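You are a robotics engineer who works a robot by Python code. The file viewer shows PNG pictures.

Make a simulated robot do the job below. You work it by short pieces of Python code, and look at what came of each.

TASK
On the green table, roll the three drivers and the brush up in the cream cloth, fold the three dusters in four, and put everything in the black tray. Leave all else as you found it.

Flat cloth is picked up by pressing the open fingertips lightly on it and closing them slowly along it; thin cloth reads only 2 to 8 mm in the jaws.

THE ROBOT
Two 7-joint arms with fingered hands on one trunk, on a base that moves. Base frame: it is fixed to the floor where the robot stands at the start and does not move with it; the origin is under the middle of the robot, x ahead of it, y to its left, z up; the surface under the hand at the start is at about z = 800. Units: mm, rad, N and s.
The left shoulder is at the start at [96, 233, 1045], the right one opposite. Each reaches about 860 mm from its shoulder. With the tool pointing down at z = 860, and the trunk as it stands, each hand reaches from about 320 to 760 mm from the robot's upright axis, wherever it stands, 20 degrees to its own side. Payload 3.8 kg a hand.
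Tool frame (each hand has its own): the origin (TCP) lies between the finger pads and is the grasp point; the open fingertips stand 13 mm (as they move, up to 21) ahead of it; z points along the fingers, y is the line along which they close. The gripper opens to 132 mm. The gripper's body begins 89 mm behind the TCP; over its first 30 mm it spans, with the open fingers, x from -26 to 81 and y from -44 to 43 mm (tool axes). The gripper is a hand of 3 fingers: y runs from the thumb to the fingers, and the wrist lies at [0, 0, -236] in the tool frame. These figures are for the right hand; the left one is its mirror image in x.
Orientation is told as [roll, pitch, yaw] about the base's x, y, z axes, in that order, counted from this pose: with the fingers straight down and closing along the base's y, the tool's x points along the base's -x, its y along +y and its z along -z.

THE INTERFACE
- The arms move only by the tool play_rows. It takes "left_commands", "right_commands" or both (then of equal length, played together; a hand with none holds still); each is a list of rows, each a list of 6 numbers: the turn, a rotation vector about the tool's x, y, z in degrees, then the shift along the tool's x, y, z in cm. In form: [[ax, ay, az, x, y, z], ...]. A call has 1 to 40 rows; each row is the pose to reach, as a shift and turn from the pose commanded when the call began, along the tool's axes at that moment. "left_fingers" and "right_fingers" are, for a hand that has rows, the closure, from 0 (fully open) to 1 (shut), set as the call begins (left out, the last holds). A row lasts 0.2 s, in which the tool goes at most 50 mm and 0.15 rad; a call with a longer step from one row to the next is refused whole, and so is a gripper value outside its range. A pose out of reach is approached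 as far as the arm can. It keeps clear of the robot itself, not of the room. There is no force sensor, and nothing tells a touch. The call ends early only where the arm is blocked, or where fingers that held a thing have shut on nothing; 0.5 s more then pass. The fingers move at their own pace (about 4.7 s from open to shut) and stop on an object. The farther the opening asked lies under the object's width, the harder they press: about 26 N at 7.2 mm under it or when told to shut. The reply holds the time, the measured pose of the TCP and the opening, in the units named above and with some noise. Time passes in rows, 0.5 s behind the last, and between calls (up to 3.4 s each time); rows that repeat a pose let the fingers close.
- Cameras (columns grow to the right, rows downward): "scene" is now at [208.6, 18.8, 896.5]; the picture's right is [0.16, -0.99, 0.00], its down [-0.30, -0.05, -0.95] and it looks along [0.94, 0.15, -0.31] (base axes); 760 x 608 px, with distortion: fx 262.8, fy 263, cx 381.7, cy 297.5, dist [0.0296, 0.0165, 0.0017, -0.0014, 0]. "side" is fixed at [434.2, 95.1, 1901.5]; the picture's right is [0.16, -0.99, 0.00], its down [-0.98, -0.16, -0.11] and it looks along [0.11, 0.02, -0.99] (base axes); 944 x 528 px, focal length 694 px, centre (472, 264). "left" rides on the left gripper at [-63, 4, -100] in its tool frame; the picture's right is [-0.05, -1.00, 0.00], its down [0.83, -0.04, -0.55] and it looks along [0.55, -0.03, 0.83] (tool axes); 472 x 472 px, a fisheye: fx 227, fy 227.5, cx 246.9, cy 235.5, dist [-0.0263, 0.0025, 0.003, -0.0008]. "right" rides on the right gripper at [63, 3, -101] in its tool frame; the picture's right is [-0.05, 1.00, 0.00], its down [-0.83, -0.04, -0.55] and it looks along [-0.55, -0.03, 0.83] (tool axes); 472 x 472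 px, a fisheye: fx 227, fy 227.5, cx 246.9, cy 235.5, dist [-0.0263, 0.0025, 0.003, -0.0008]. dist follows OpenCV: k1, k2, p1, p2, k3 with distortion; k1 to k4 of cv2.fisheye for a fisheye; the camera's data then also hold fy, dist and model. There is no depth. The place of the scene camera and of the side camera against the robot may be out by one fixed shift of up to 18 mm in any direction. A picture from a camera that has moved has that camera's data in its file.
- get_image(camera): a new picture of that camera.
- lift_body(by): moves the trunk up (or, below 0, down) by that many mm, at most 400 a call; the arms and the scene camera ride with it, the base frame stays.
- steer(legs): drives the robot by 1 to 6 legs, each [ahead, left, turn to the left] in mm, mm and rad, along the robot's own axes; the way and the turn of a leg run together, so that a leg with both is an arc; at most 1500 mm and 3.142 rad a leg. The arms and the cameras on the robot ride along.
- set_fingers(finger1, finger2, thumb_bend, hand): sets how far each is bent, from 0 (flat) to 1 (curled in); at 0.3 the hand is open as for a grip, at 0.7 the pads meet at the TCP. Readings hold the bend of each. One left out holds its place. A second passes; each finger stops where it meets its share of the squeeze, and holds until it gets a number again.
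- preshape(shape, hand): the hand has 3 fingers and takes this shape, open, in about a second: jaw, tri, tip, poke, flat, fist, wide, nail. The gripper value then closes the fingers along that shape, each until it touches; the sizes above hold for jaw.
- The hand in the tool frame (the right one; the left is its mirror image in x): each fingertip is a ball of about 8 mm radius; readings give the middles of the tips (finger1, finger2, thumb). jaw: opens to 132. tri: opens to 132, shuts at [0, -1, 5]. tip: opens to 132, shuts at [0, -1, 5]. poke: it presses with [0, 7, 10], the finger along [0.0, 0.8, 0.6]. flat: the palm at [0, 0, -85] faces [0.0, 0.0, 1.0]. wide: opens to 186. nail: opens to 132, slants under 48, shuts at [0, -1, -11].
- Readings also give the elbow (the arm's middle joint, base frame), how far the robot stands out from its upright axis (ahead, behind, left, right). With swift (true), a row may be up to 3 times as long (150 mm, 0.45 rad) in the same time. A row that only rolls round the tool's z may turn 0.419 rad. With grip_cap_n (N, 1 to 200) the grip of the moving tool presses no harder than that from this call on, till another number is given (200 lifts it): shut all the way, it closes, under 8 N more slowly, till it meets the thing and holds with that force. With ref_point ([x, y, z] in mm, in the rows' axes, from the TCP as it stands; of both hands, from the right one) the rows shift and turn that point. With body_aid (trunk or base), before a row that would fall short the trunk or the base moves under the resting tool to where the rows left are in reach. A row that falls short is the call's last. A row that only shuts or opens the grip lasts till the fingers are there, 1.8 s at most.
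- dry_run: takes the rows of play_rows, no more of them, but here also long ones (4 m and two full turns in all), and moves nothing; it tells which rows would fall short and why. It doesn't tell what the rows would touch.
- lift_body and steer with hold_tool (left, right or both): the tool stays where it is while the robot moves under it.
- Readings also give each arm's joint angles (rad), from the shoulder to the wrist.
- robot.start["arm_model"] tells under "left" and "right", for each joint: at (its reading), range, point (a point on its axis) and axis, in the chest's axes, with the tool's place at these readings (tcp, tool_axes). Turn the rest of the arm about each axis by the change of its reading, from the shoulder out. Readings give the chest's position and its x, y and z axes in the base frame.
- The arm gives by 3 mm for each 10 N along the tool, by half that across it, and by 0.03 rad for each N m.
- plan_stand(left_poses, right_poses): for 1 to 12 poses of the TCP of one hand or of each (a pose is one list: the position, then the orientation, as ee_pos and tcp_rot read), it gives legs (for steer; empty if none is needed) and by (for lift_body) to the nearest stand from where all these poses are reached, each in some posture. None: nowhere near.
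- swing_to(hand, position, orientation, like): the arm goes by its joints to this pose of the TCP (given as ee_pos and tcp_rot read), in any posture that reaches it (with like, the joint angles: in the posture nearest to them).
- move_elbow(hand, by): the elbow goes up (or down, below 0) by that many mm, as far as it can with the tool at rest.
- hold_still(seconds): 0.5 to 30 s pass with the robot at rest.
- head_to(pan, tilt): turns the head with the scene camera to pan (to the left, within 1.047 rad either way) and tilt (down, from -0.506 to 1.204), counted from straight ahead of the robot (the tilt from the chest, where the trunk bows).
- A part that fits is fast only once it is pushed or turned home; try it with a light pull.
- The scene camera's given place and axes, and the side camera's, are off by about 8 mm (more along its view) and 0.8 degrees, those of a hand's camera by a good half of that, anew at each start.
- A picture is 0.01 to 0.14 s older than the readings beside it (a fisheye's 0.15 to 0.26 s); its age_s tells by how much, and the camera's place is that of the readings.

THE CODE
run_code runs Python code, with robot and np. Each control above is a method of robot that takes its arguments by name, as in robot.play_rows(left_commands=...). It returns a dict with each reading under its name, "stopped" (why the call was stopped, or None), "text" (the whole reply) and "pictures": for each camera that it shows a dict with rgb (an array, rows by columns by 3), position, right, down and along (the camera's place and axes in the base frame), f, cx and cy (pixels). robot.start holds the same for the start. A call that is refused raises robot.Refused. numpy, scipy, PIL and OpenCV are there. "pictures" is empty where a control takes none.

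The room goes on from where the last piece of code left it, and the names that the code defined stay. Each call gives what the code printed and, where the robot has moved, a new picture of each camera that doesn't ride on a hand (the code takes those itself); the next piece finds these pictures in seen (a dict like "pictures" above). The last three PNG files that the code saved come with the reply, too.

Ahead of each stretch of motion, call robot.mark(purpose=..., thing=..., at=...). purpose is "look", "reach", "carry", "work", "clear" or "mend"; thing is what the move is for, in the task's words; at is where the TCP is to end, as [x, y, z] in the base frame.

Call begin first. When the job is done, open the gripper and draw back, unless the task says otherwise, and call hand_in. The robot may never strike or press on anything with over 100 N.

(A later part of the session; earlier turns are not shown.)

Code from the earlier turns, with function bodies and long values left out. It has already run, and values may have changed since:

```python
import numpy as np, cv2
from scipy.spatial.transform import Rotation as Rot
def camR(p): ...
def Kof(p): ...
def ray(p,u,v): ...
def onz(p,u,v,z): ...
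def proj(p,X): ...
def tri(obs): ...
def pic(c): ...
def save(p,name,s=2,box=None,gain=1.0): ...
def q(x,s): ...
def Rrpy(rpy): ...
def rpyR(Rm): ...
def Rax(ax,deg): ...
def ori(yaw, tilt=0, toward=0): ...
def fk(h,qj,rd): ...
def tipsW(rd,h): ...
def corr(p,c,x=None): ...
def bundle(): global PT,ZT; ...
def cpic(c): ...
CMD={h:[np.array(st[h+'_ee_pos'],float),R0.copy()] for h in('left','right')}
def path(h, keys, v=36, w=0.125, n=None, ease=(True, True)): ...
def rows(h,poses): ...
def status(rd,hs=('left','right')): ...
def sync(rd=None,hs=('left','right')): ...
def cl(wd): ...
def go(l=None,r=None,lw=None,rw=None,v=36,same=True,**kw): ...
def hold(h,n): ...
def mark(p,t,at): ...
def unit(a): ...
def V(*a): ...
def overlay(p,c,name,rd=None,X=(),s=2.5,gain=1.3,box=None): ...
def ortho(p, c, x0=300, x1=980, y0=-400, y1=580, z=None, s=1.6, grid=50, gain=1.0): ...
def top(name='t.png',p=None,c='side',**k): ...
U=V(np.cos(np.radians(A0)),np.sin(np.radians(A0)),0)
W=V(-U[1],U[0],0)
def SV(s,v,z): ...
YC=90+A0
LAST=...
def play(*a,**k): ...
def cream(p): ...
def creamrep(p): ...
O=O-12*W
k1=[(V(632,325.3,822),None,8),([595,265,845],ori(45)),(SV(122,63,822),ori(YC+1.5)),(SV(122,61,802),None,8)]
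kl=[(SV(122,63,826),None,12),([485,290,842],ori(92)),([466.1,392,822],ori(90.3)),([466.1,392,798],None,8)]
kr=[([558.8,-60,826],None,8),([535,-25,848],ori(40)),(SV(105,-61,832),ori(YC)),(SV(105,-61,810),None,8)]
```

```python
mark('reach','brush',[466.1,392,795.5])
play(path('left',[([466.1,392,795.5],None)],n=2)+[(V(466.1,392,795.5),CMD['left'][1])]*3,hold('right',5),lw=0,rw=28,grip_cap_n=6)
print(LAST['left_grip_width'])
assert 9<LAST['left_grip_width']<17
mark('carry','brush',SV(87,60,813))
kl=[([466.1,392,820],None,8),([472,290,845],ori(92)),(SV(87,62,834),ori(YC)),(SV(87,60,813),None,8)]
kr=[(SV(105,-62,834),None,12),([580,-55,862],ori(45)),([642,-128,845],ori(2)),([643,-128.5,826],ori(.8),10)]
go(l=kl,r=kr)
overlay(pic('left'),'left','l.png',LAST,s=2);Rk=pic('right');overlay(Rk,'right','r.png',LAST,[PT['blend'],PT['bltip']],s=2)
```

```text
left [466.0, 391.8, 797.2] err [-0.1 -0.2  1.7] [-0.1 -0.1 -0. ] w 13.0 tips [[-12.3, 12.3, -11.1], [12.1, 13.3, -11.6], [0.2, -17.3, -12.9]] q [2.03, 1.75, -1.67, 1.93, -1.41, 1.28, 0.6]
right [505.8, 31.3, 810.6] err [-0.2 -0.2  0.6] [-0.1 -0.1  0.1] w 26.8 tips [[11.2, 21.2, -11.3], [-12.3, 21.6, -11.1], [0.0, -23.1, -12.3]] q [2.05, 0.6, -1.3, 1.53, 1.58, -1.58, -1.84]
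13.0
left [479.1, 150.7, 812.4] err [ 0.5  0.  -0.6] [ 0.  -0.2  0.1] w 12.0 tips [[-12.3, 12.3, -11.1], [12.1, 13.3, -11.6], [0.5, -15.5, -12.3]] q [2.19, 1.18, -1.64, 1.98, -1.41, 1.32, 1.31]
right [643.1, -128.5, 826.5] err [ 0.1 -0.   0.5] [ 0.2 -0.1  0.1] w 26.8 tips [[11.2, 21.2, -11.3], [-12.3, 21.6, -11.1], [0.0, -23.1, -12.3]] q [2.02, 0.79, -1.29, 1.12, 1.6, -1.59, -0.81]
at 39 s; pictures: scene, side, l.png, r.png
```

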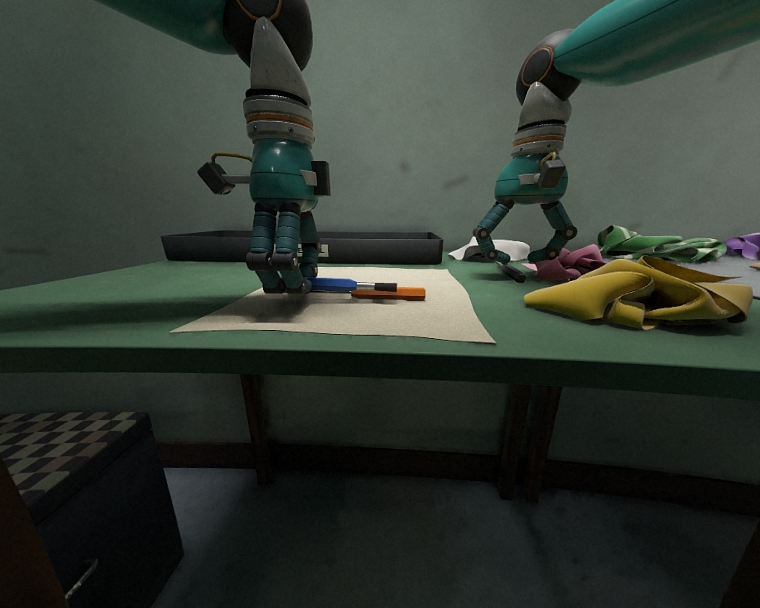

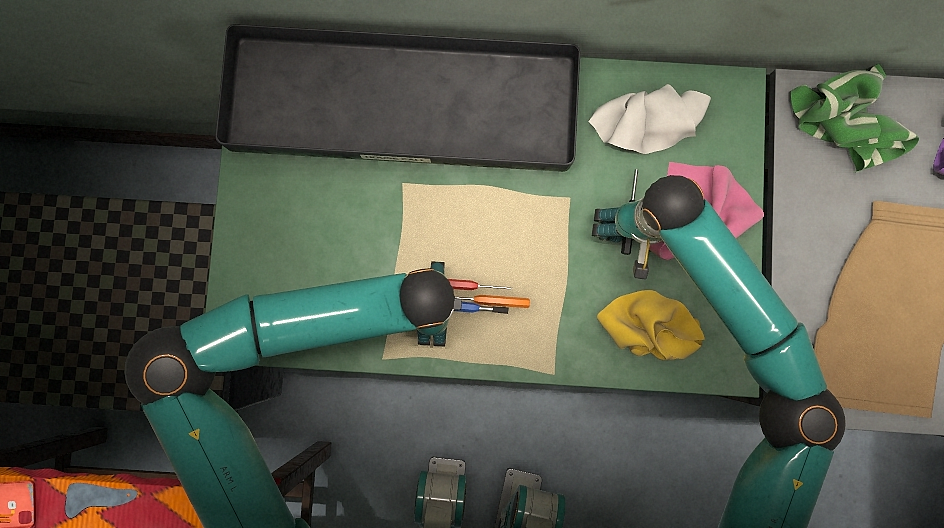

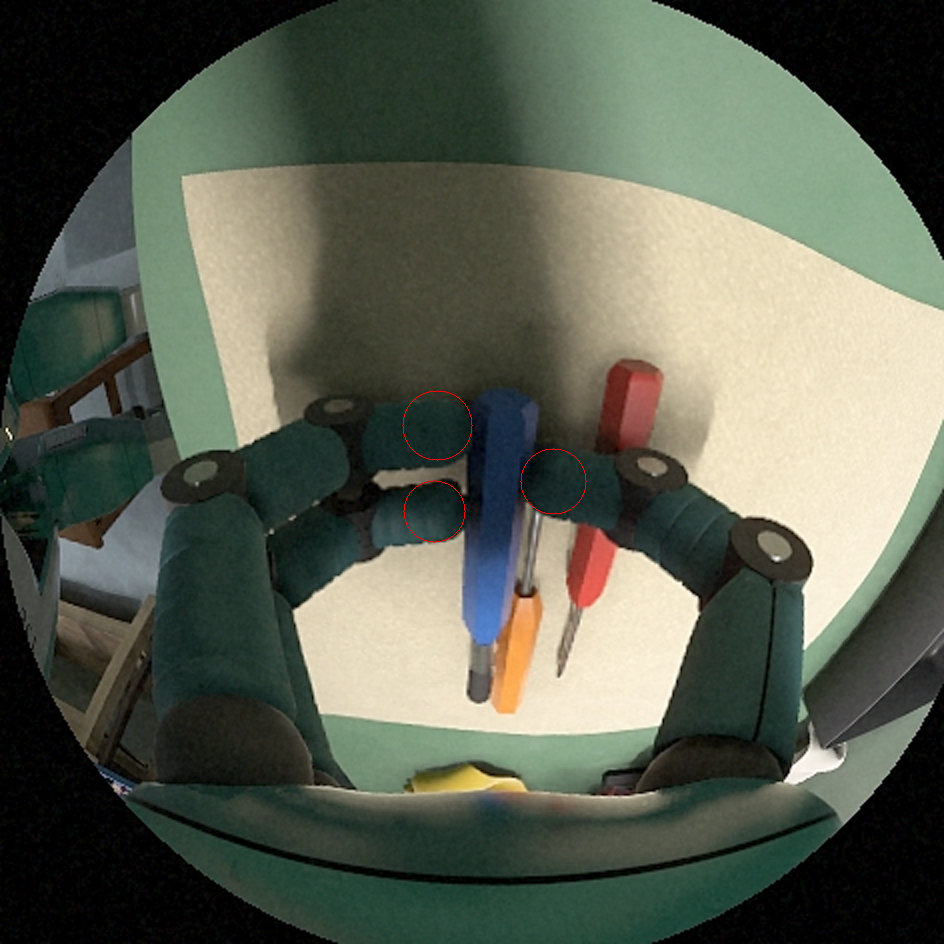

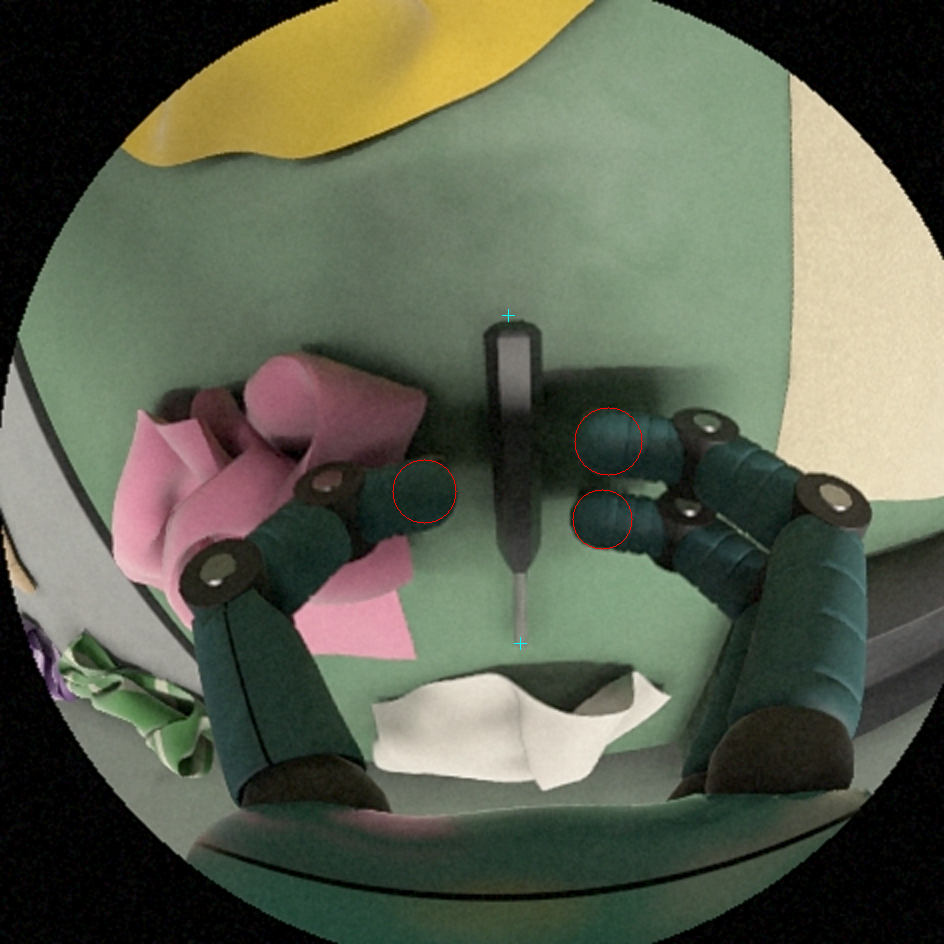

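```python
mark('reach','black driver',[644,-127.5,799])
go(l=[(SV(83,60,812),None)],r=[([644,-127.5,799],None)],v=7)
play(hold('left',4),hold('right',4),lw=28,rw=0,grip_cap_n=6)
overlay(pic('left'),'left','l.png',LAST,s=2);Rk=pic('right');overlay(Rk,'right','r.png',LAST,s=2)
```

```text
left [475.1, 149.9, 812.0] err [ 0.5 -0.5  0. ] [ 0.  -0.3  0.1] w 12.0 tips [[-12.3, 12.3, -11.1], [12.1, 13.3, -11.6], [0.5, -15.5, -12.3]] q [2.2, 1.18, -1.63, 1.99, -1.41, 1.32, 1.33]
right [644.1, -127.2, 801.7] err [0.1 0.3 2.7] [ 0.2 -0.2  0.1] w 27.6 tips [[12.7, 21.3, -12.1], [-12.2, 20.9, -11.5], [0.1, -23.1, -13.4]] q [2.0, 0.78, -1.33, 1.12, 1.61, -1.54, -0.81]
left [474.8, 150.1, 812.1] err [ 0.2 -0.3  0.1] [ 0.  -0.3  0.1] w 26.4 tips [[-11.7, 20.8, -11.2], [12.7, 21.7, -11.0], [-0.3, -22.9, -12.7]] q [2.2, 1.18, -1.63, 2.0, -1.41, 1.32, 1.33]
right [644.3, -126.5, 802.2] err [0.3 1.  3.2] [ 0.3 -0.2  0.2] w 11.6 tips [[11.8, 11.9, -11.1], [-12.1, 11.4, -11.0], [-0.1, -15.7, -12.2]] q [2.0, 0.78, -1.33, 1.12, 1.61, -1.54, -0.82]
at 42 s; pictures: scene, side, l.png, r.png
```

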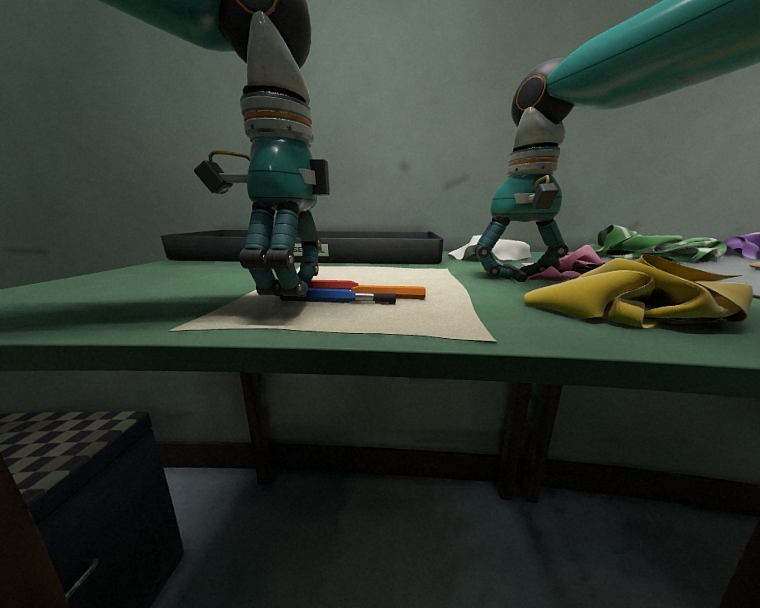

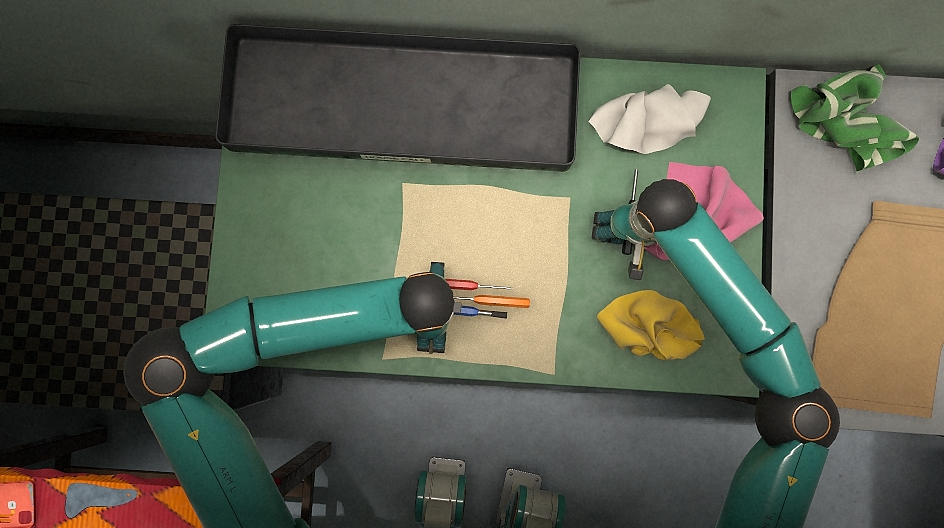

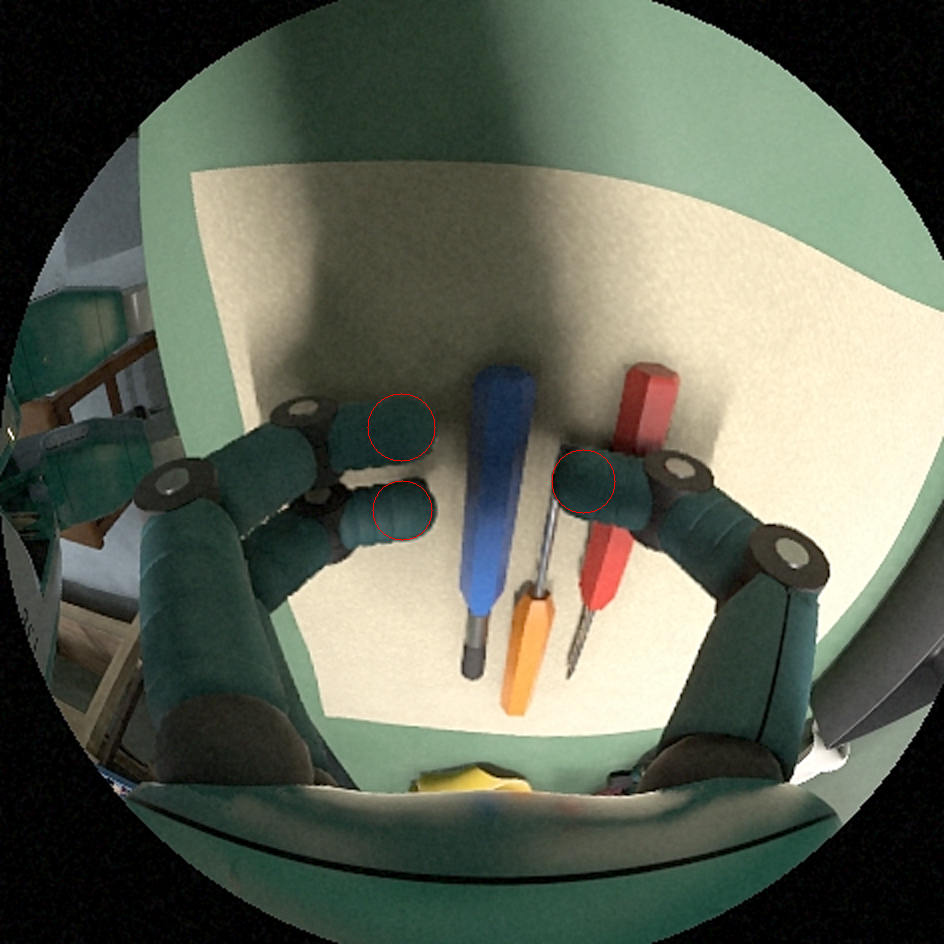

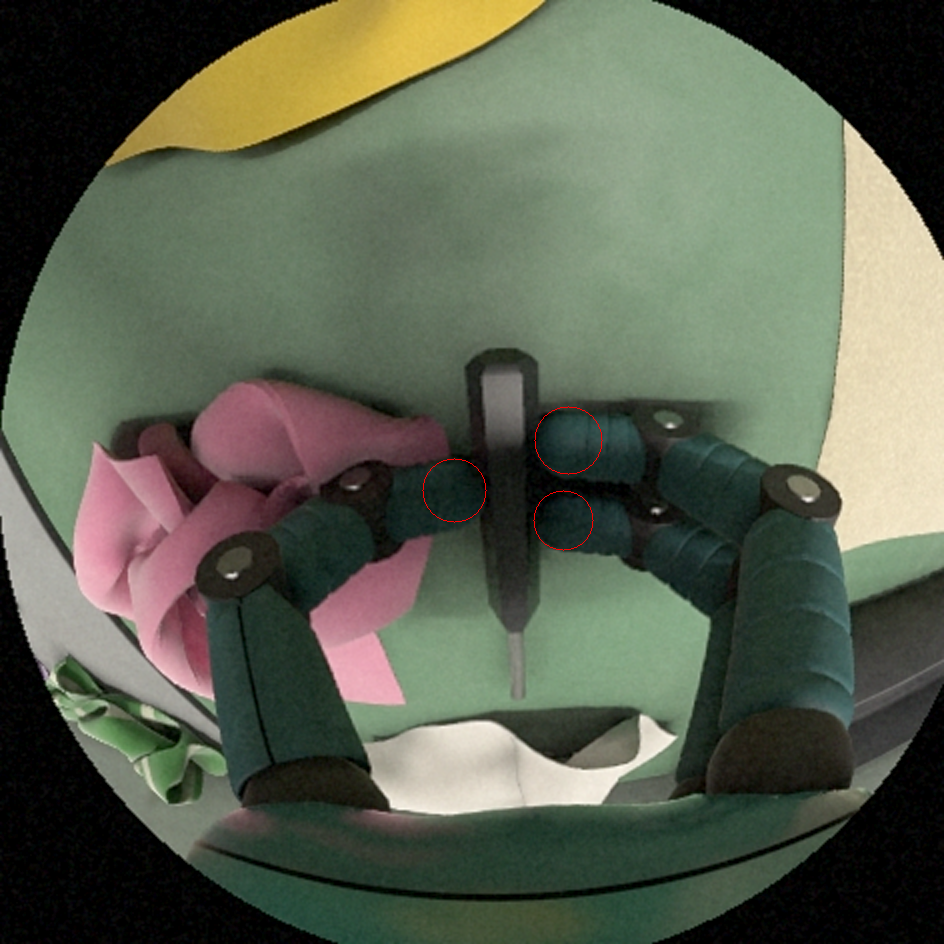

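```python
mark('carry','black driver',SV(66,-48,817))
kl=[(SV(80,64,838),None,12),(SV(34,108,858),ori(YC))]
kr=[([644,-127,830],None,8),([560,-50,856],ori(45)),(SV(68,-50,838),ori(YC)),(SV(66,-48,817),None,8)]
go(l=kl,r=kr)
overlay(pic('left'),'left','l.png',LAST,s=2);Rk=pic('right');overlay(Rk,'right','r.png',LAST,s=2)
```

```text
left [422.1, 193.5, 857.8] err [ 0.1 -0.9 -0.2] [ 0.  -0.3  0.1] w 26.4 tips [[-11.7, 20.8, -11.2], [12.7, 21.7, -11.0], [-0.3, -22.9, -12.7]] q [2.28, 1.41, -1.61, 2.22, -1.33, 1.38, 1.33]
right [465.9, 41.2, 817.5] err [-0.2 -0.2  0.5] [ 0.  -0.3  0.1] w 10.4 tips [[11.8, 11.9, -11.1], [-12.1, 11.4, -11.0], [0.4, -16.0, -13.3]] q [2.06, 0.6, -1.29, 1.67, 1.59, -1.58, -1.7]
at 47 s; pictures: scene, side, l.png, r.png
```

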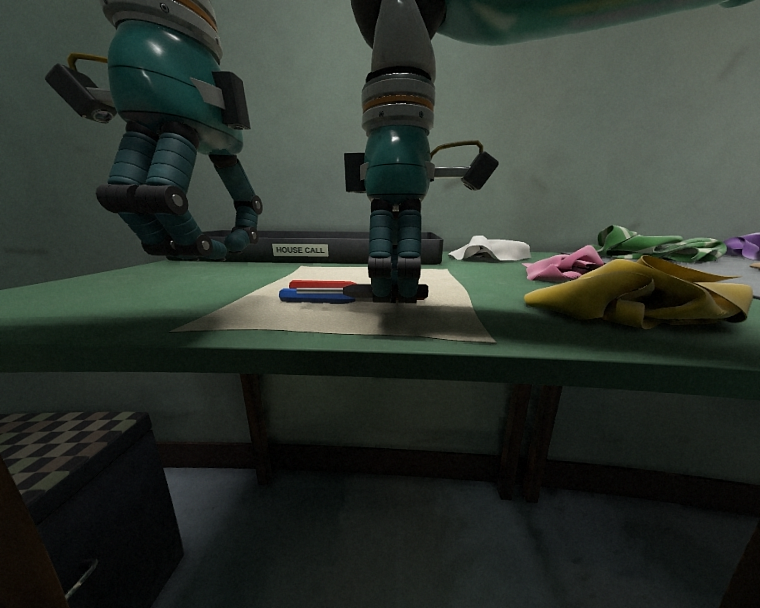

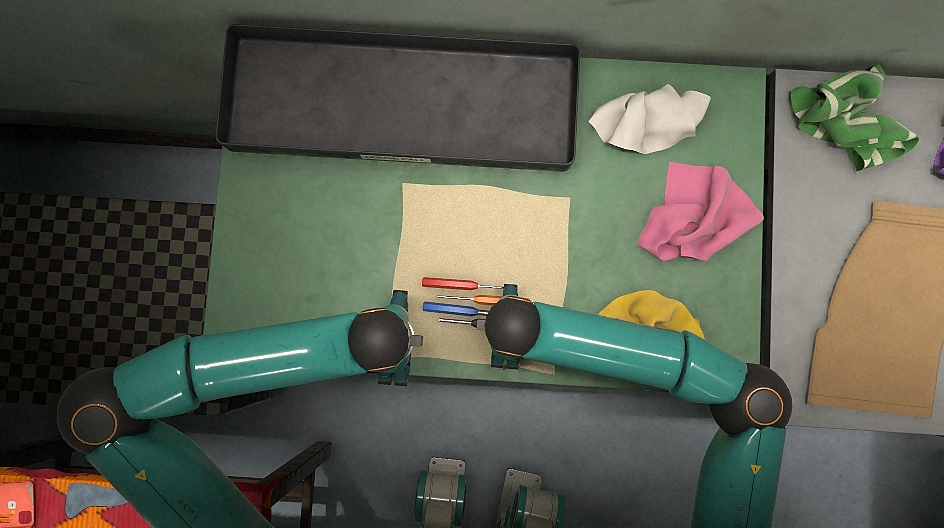

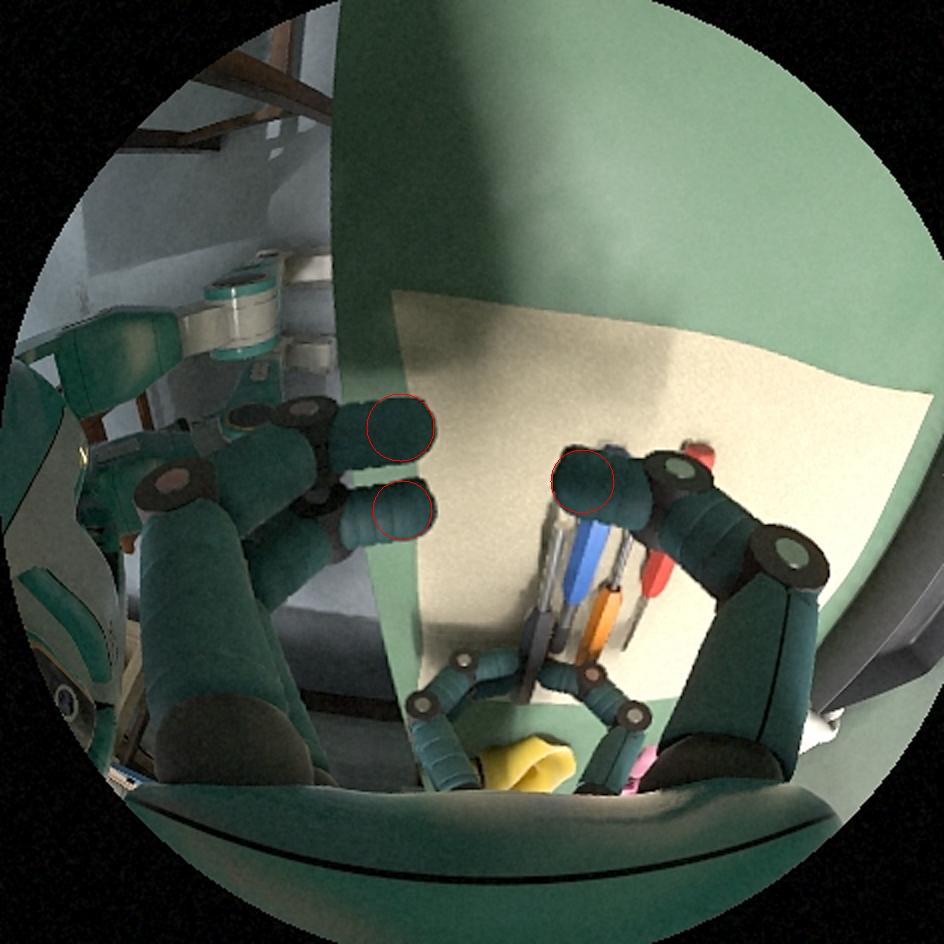

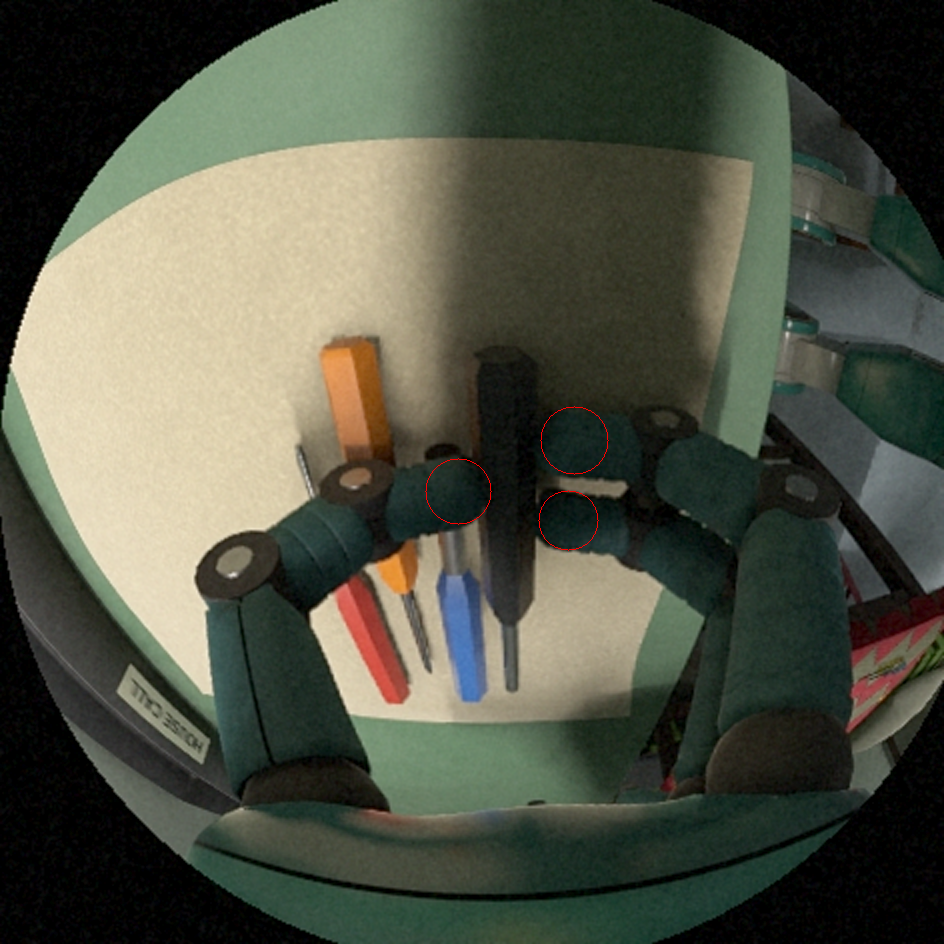

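```python
mark('clear','black driver',SV(36,-108,858))
play(r=hold('right',2),rw=28,quiet=True)
go(r=[(SV(64,-52,838),None,12),(SV(36,-108,856),ori(YC))],v=25,quiet=True)
mark('reach','cream cloth',SV(36,108,815))
for h in('left','right'): LAST=robot.preshape(shape='jaw',hand=h)
top('t.png',x0=340,x1=720,y0=-120,y1=300,s=3,z=808)
play(path('left',[(SV(36,108,835),None)],n=14),path('right',[(SV(36,-108,838),None)],n=14),lw=36,rw=36,grip_cap_n=20)
overlay(pic('left'),'left','l.png',LAST,s=2);overlay(pic('right'),'right','r.png',LAST,s=2)
```

```text
left [423.8, 193.9, 834.6] err [-0.2 -0.6 -0.4] [ 0.  -0.2  0.1] w 36.2 tips [[-11.7, 26.2, 5.4], [11.7, 26.3, 4.9], [-0.2, -27.1, 4.1]] q [2.23, 1.39, -1.63, 2.22, -1.39, 1.34, 1.34]
right [440.8, -21.1, 838.2] err [-0.1 -0.3  0.2] [ 0.  -0.3  0.1] w 37.0 tips [[11.6, 25.0, 5.2], [-12.0, 24.9, 5.2], [0.4, -27.0, 3.9]] q [2.04, 0.81, -1.25, 1.92, 1.64, -1.61, -1.66]
at 56 s; pictures: scene, side, t.png, l.png, r.png
```

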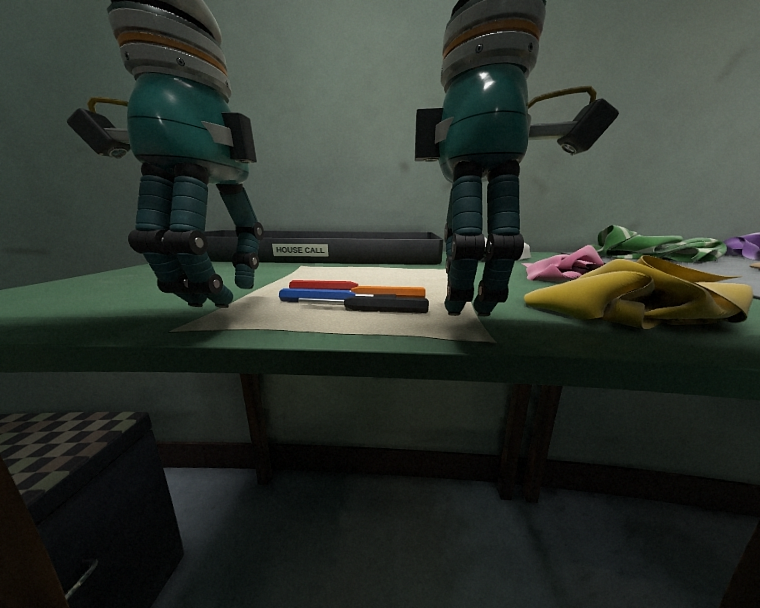

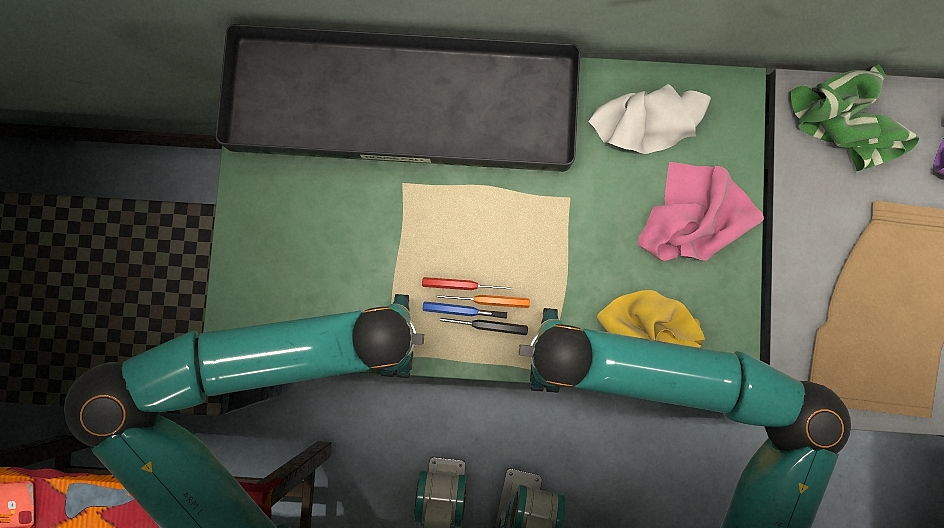

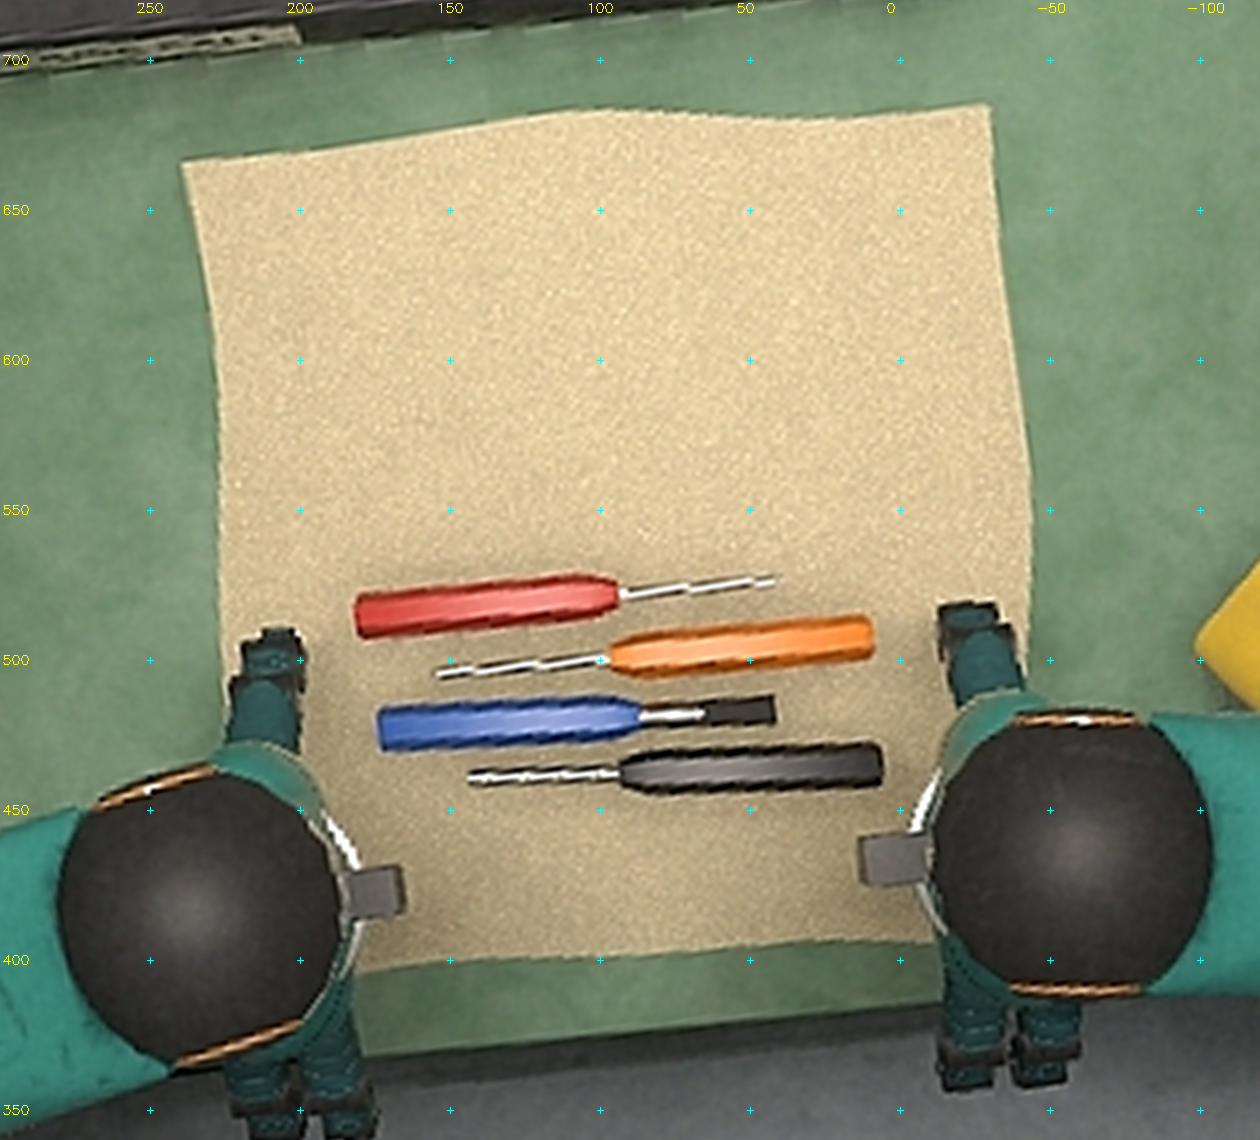

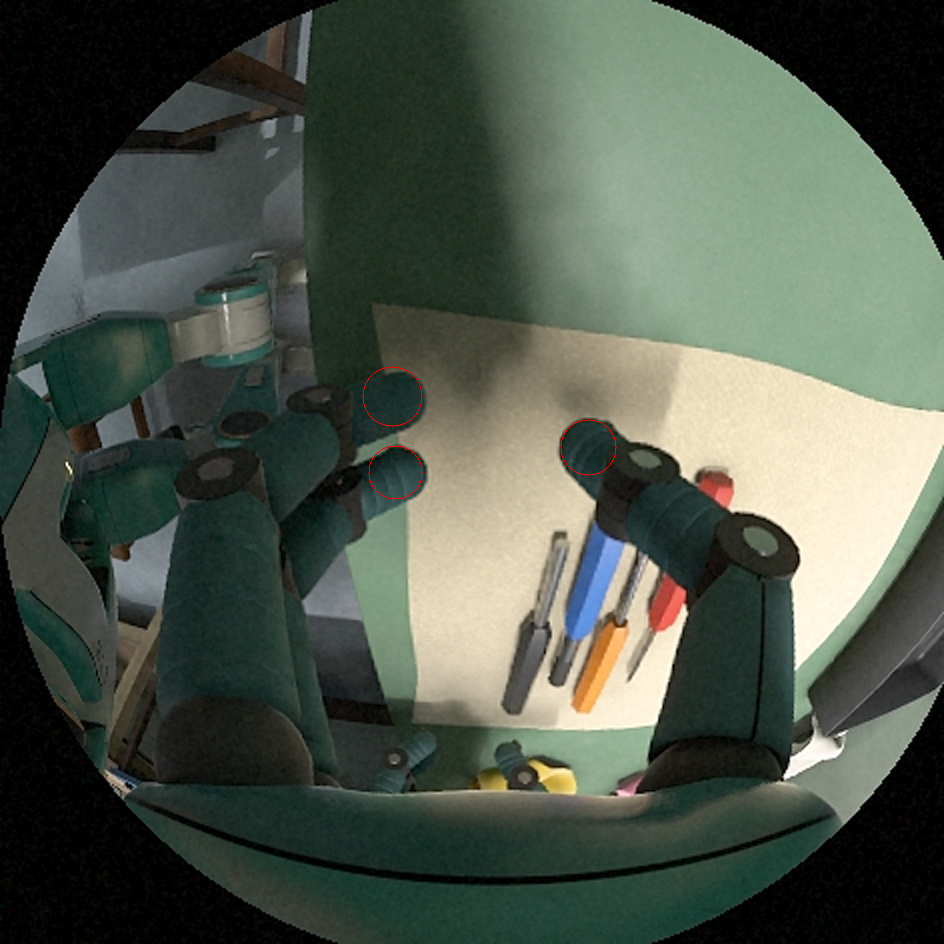

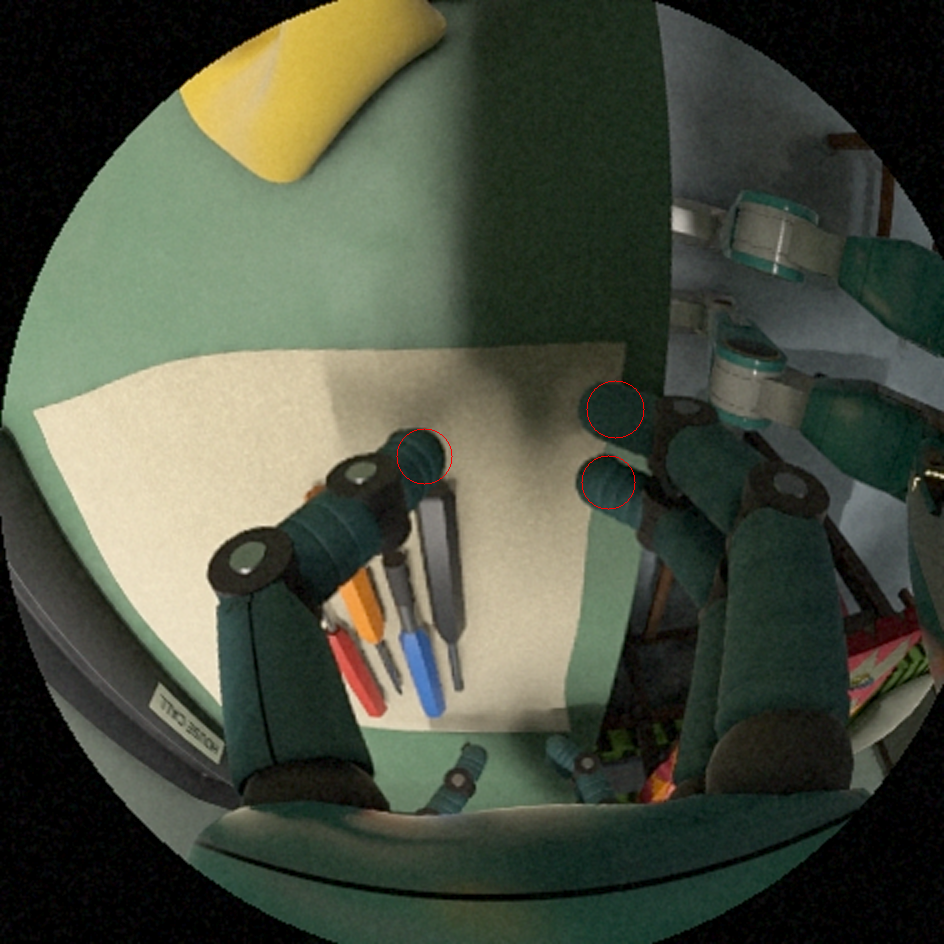

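```python
go(l=[(SV(35,108,813.5),None)],r=[(SV(35,-108,817),None)],v=7)
save(pic('scene'),'c.png',4,(130,230,560,370),gain=1.5)
```

```text
left [423.0, 193.6, 815.6] err [ 0.  -0.9  2.1] [ 0.  -0.3  0.1] w 36.8 tips [[-11.7, 26.2, 5.4], [11.7, 26.3, 4.9], [-0.2, -27.1, 4.1]] q [2.19, 1.38, -1.64, 2.22, -1.44, 1.31, 1.36]
right [439.5, -21.1, 818.9] err [-0.4 -0.2  1.9] [ 0.  -0.3  0.1] w 37.2 tips [[11.6, 25.0, 5.2], [-12.0, 24.9, 5.2], [0.4, -27.0, 3.9]] q [2.0, 0.8, -1.27, 1.92, 1.6, -1.58, -1.65]
at 57 s; pictures: scene, side, c.png
```

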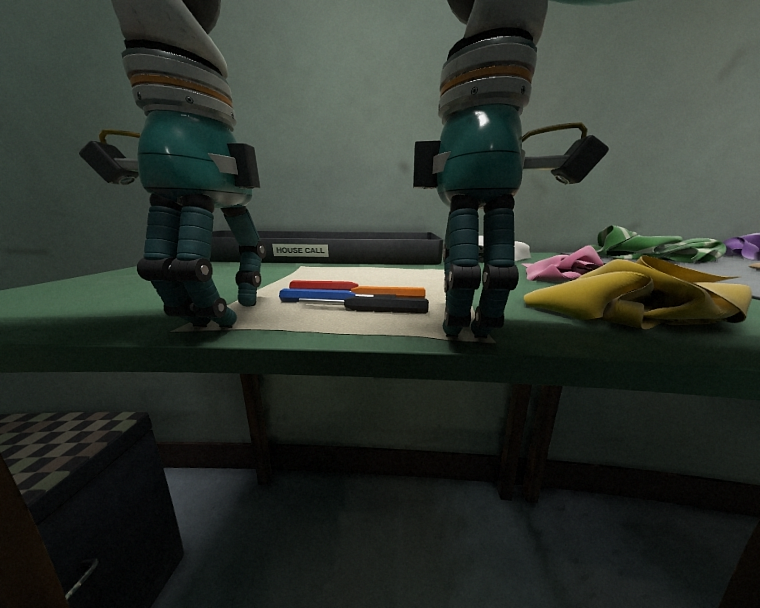

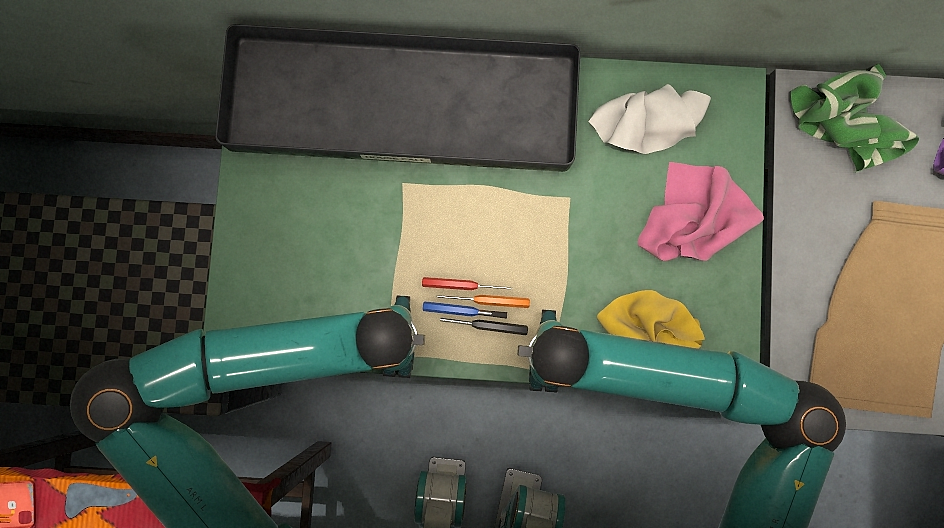

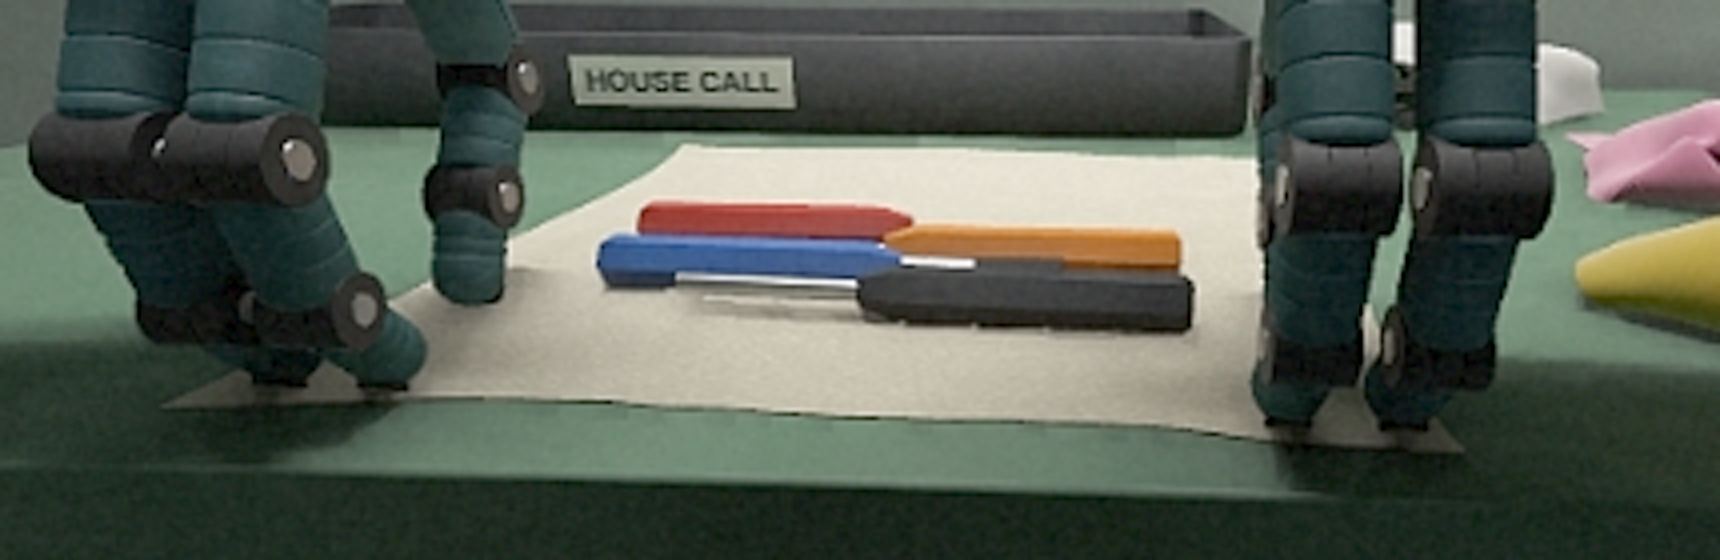

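```python
def lin(h,p,n,Rm=None):
    T,R_=CMD[h];Rm=R_ if Rm is None else Rm;rv=Rot.from_matrix(Rm@R_.T).as_rotvec()
    return [(T+(np.array(p)-T)*k/n,Rot.from_rotvec(rv*k/n).as_matrix()@R_) for k in range(1,n+1)]
def pad(ps,n): return ps+[ps[-1]]*n
mark('work','cream cloth',SV(50,108,814))
play(pad(lin('left',SV(50,108,813.5),6),2),pad(lin('right',SV(50,-108,817),6),2),lw=0,rw=0,grip_cap_n=20)
save(pic('scene'),'c.png',4,(130,230,560,370),gain=1.5)
overlay(pic('left'),'left','l.png',s=2,gain=1.5);overlay(pic('right'),'right','r.png',s=2,gain=1.5)
```

```text
left [437.9, 194.8, 816.7] err [-0.  -0.8  3.2] [-0.1 -0.4 -0. ] w 0.0 tips [[-11.9, 7.3, 6.2], [11.4, 7.1, 5.4], [0.1, -6.2, 4.7]] q [2.18, 1.37, -1.63, 2.17, -1.43, 1.31, 1.32]
right [453.5, -19.5, 820.3] err [-1.4  0.2  3.3] [ 0.2 -0.5  0.1] w 0.0 tips [[12.4, 4.5, 6.0], [-11.8, 4.5, 5.8], [-0.1, -8.5, 4.9]] q [2.01, 0.79, -1.26, 1.87, 1.6, -1.59, -1.7]
at 62 s; pictures: scene, side, c.png, l.png, r.png
```

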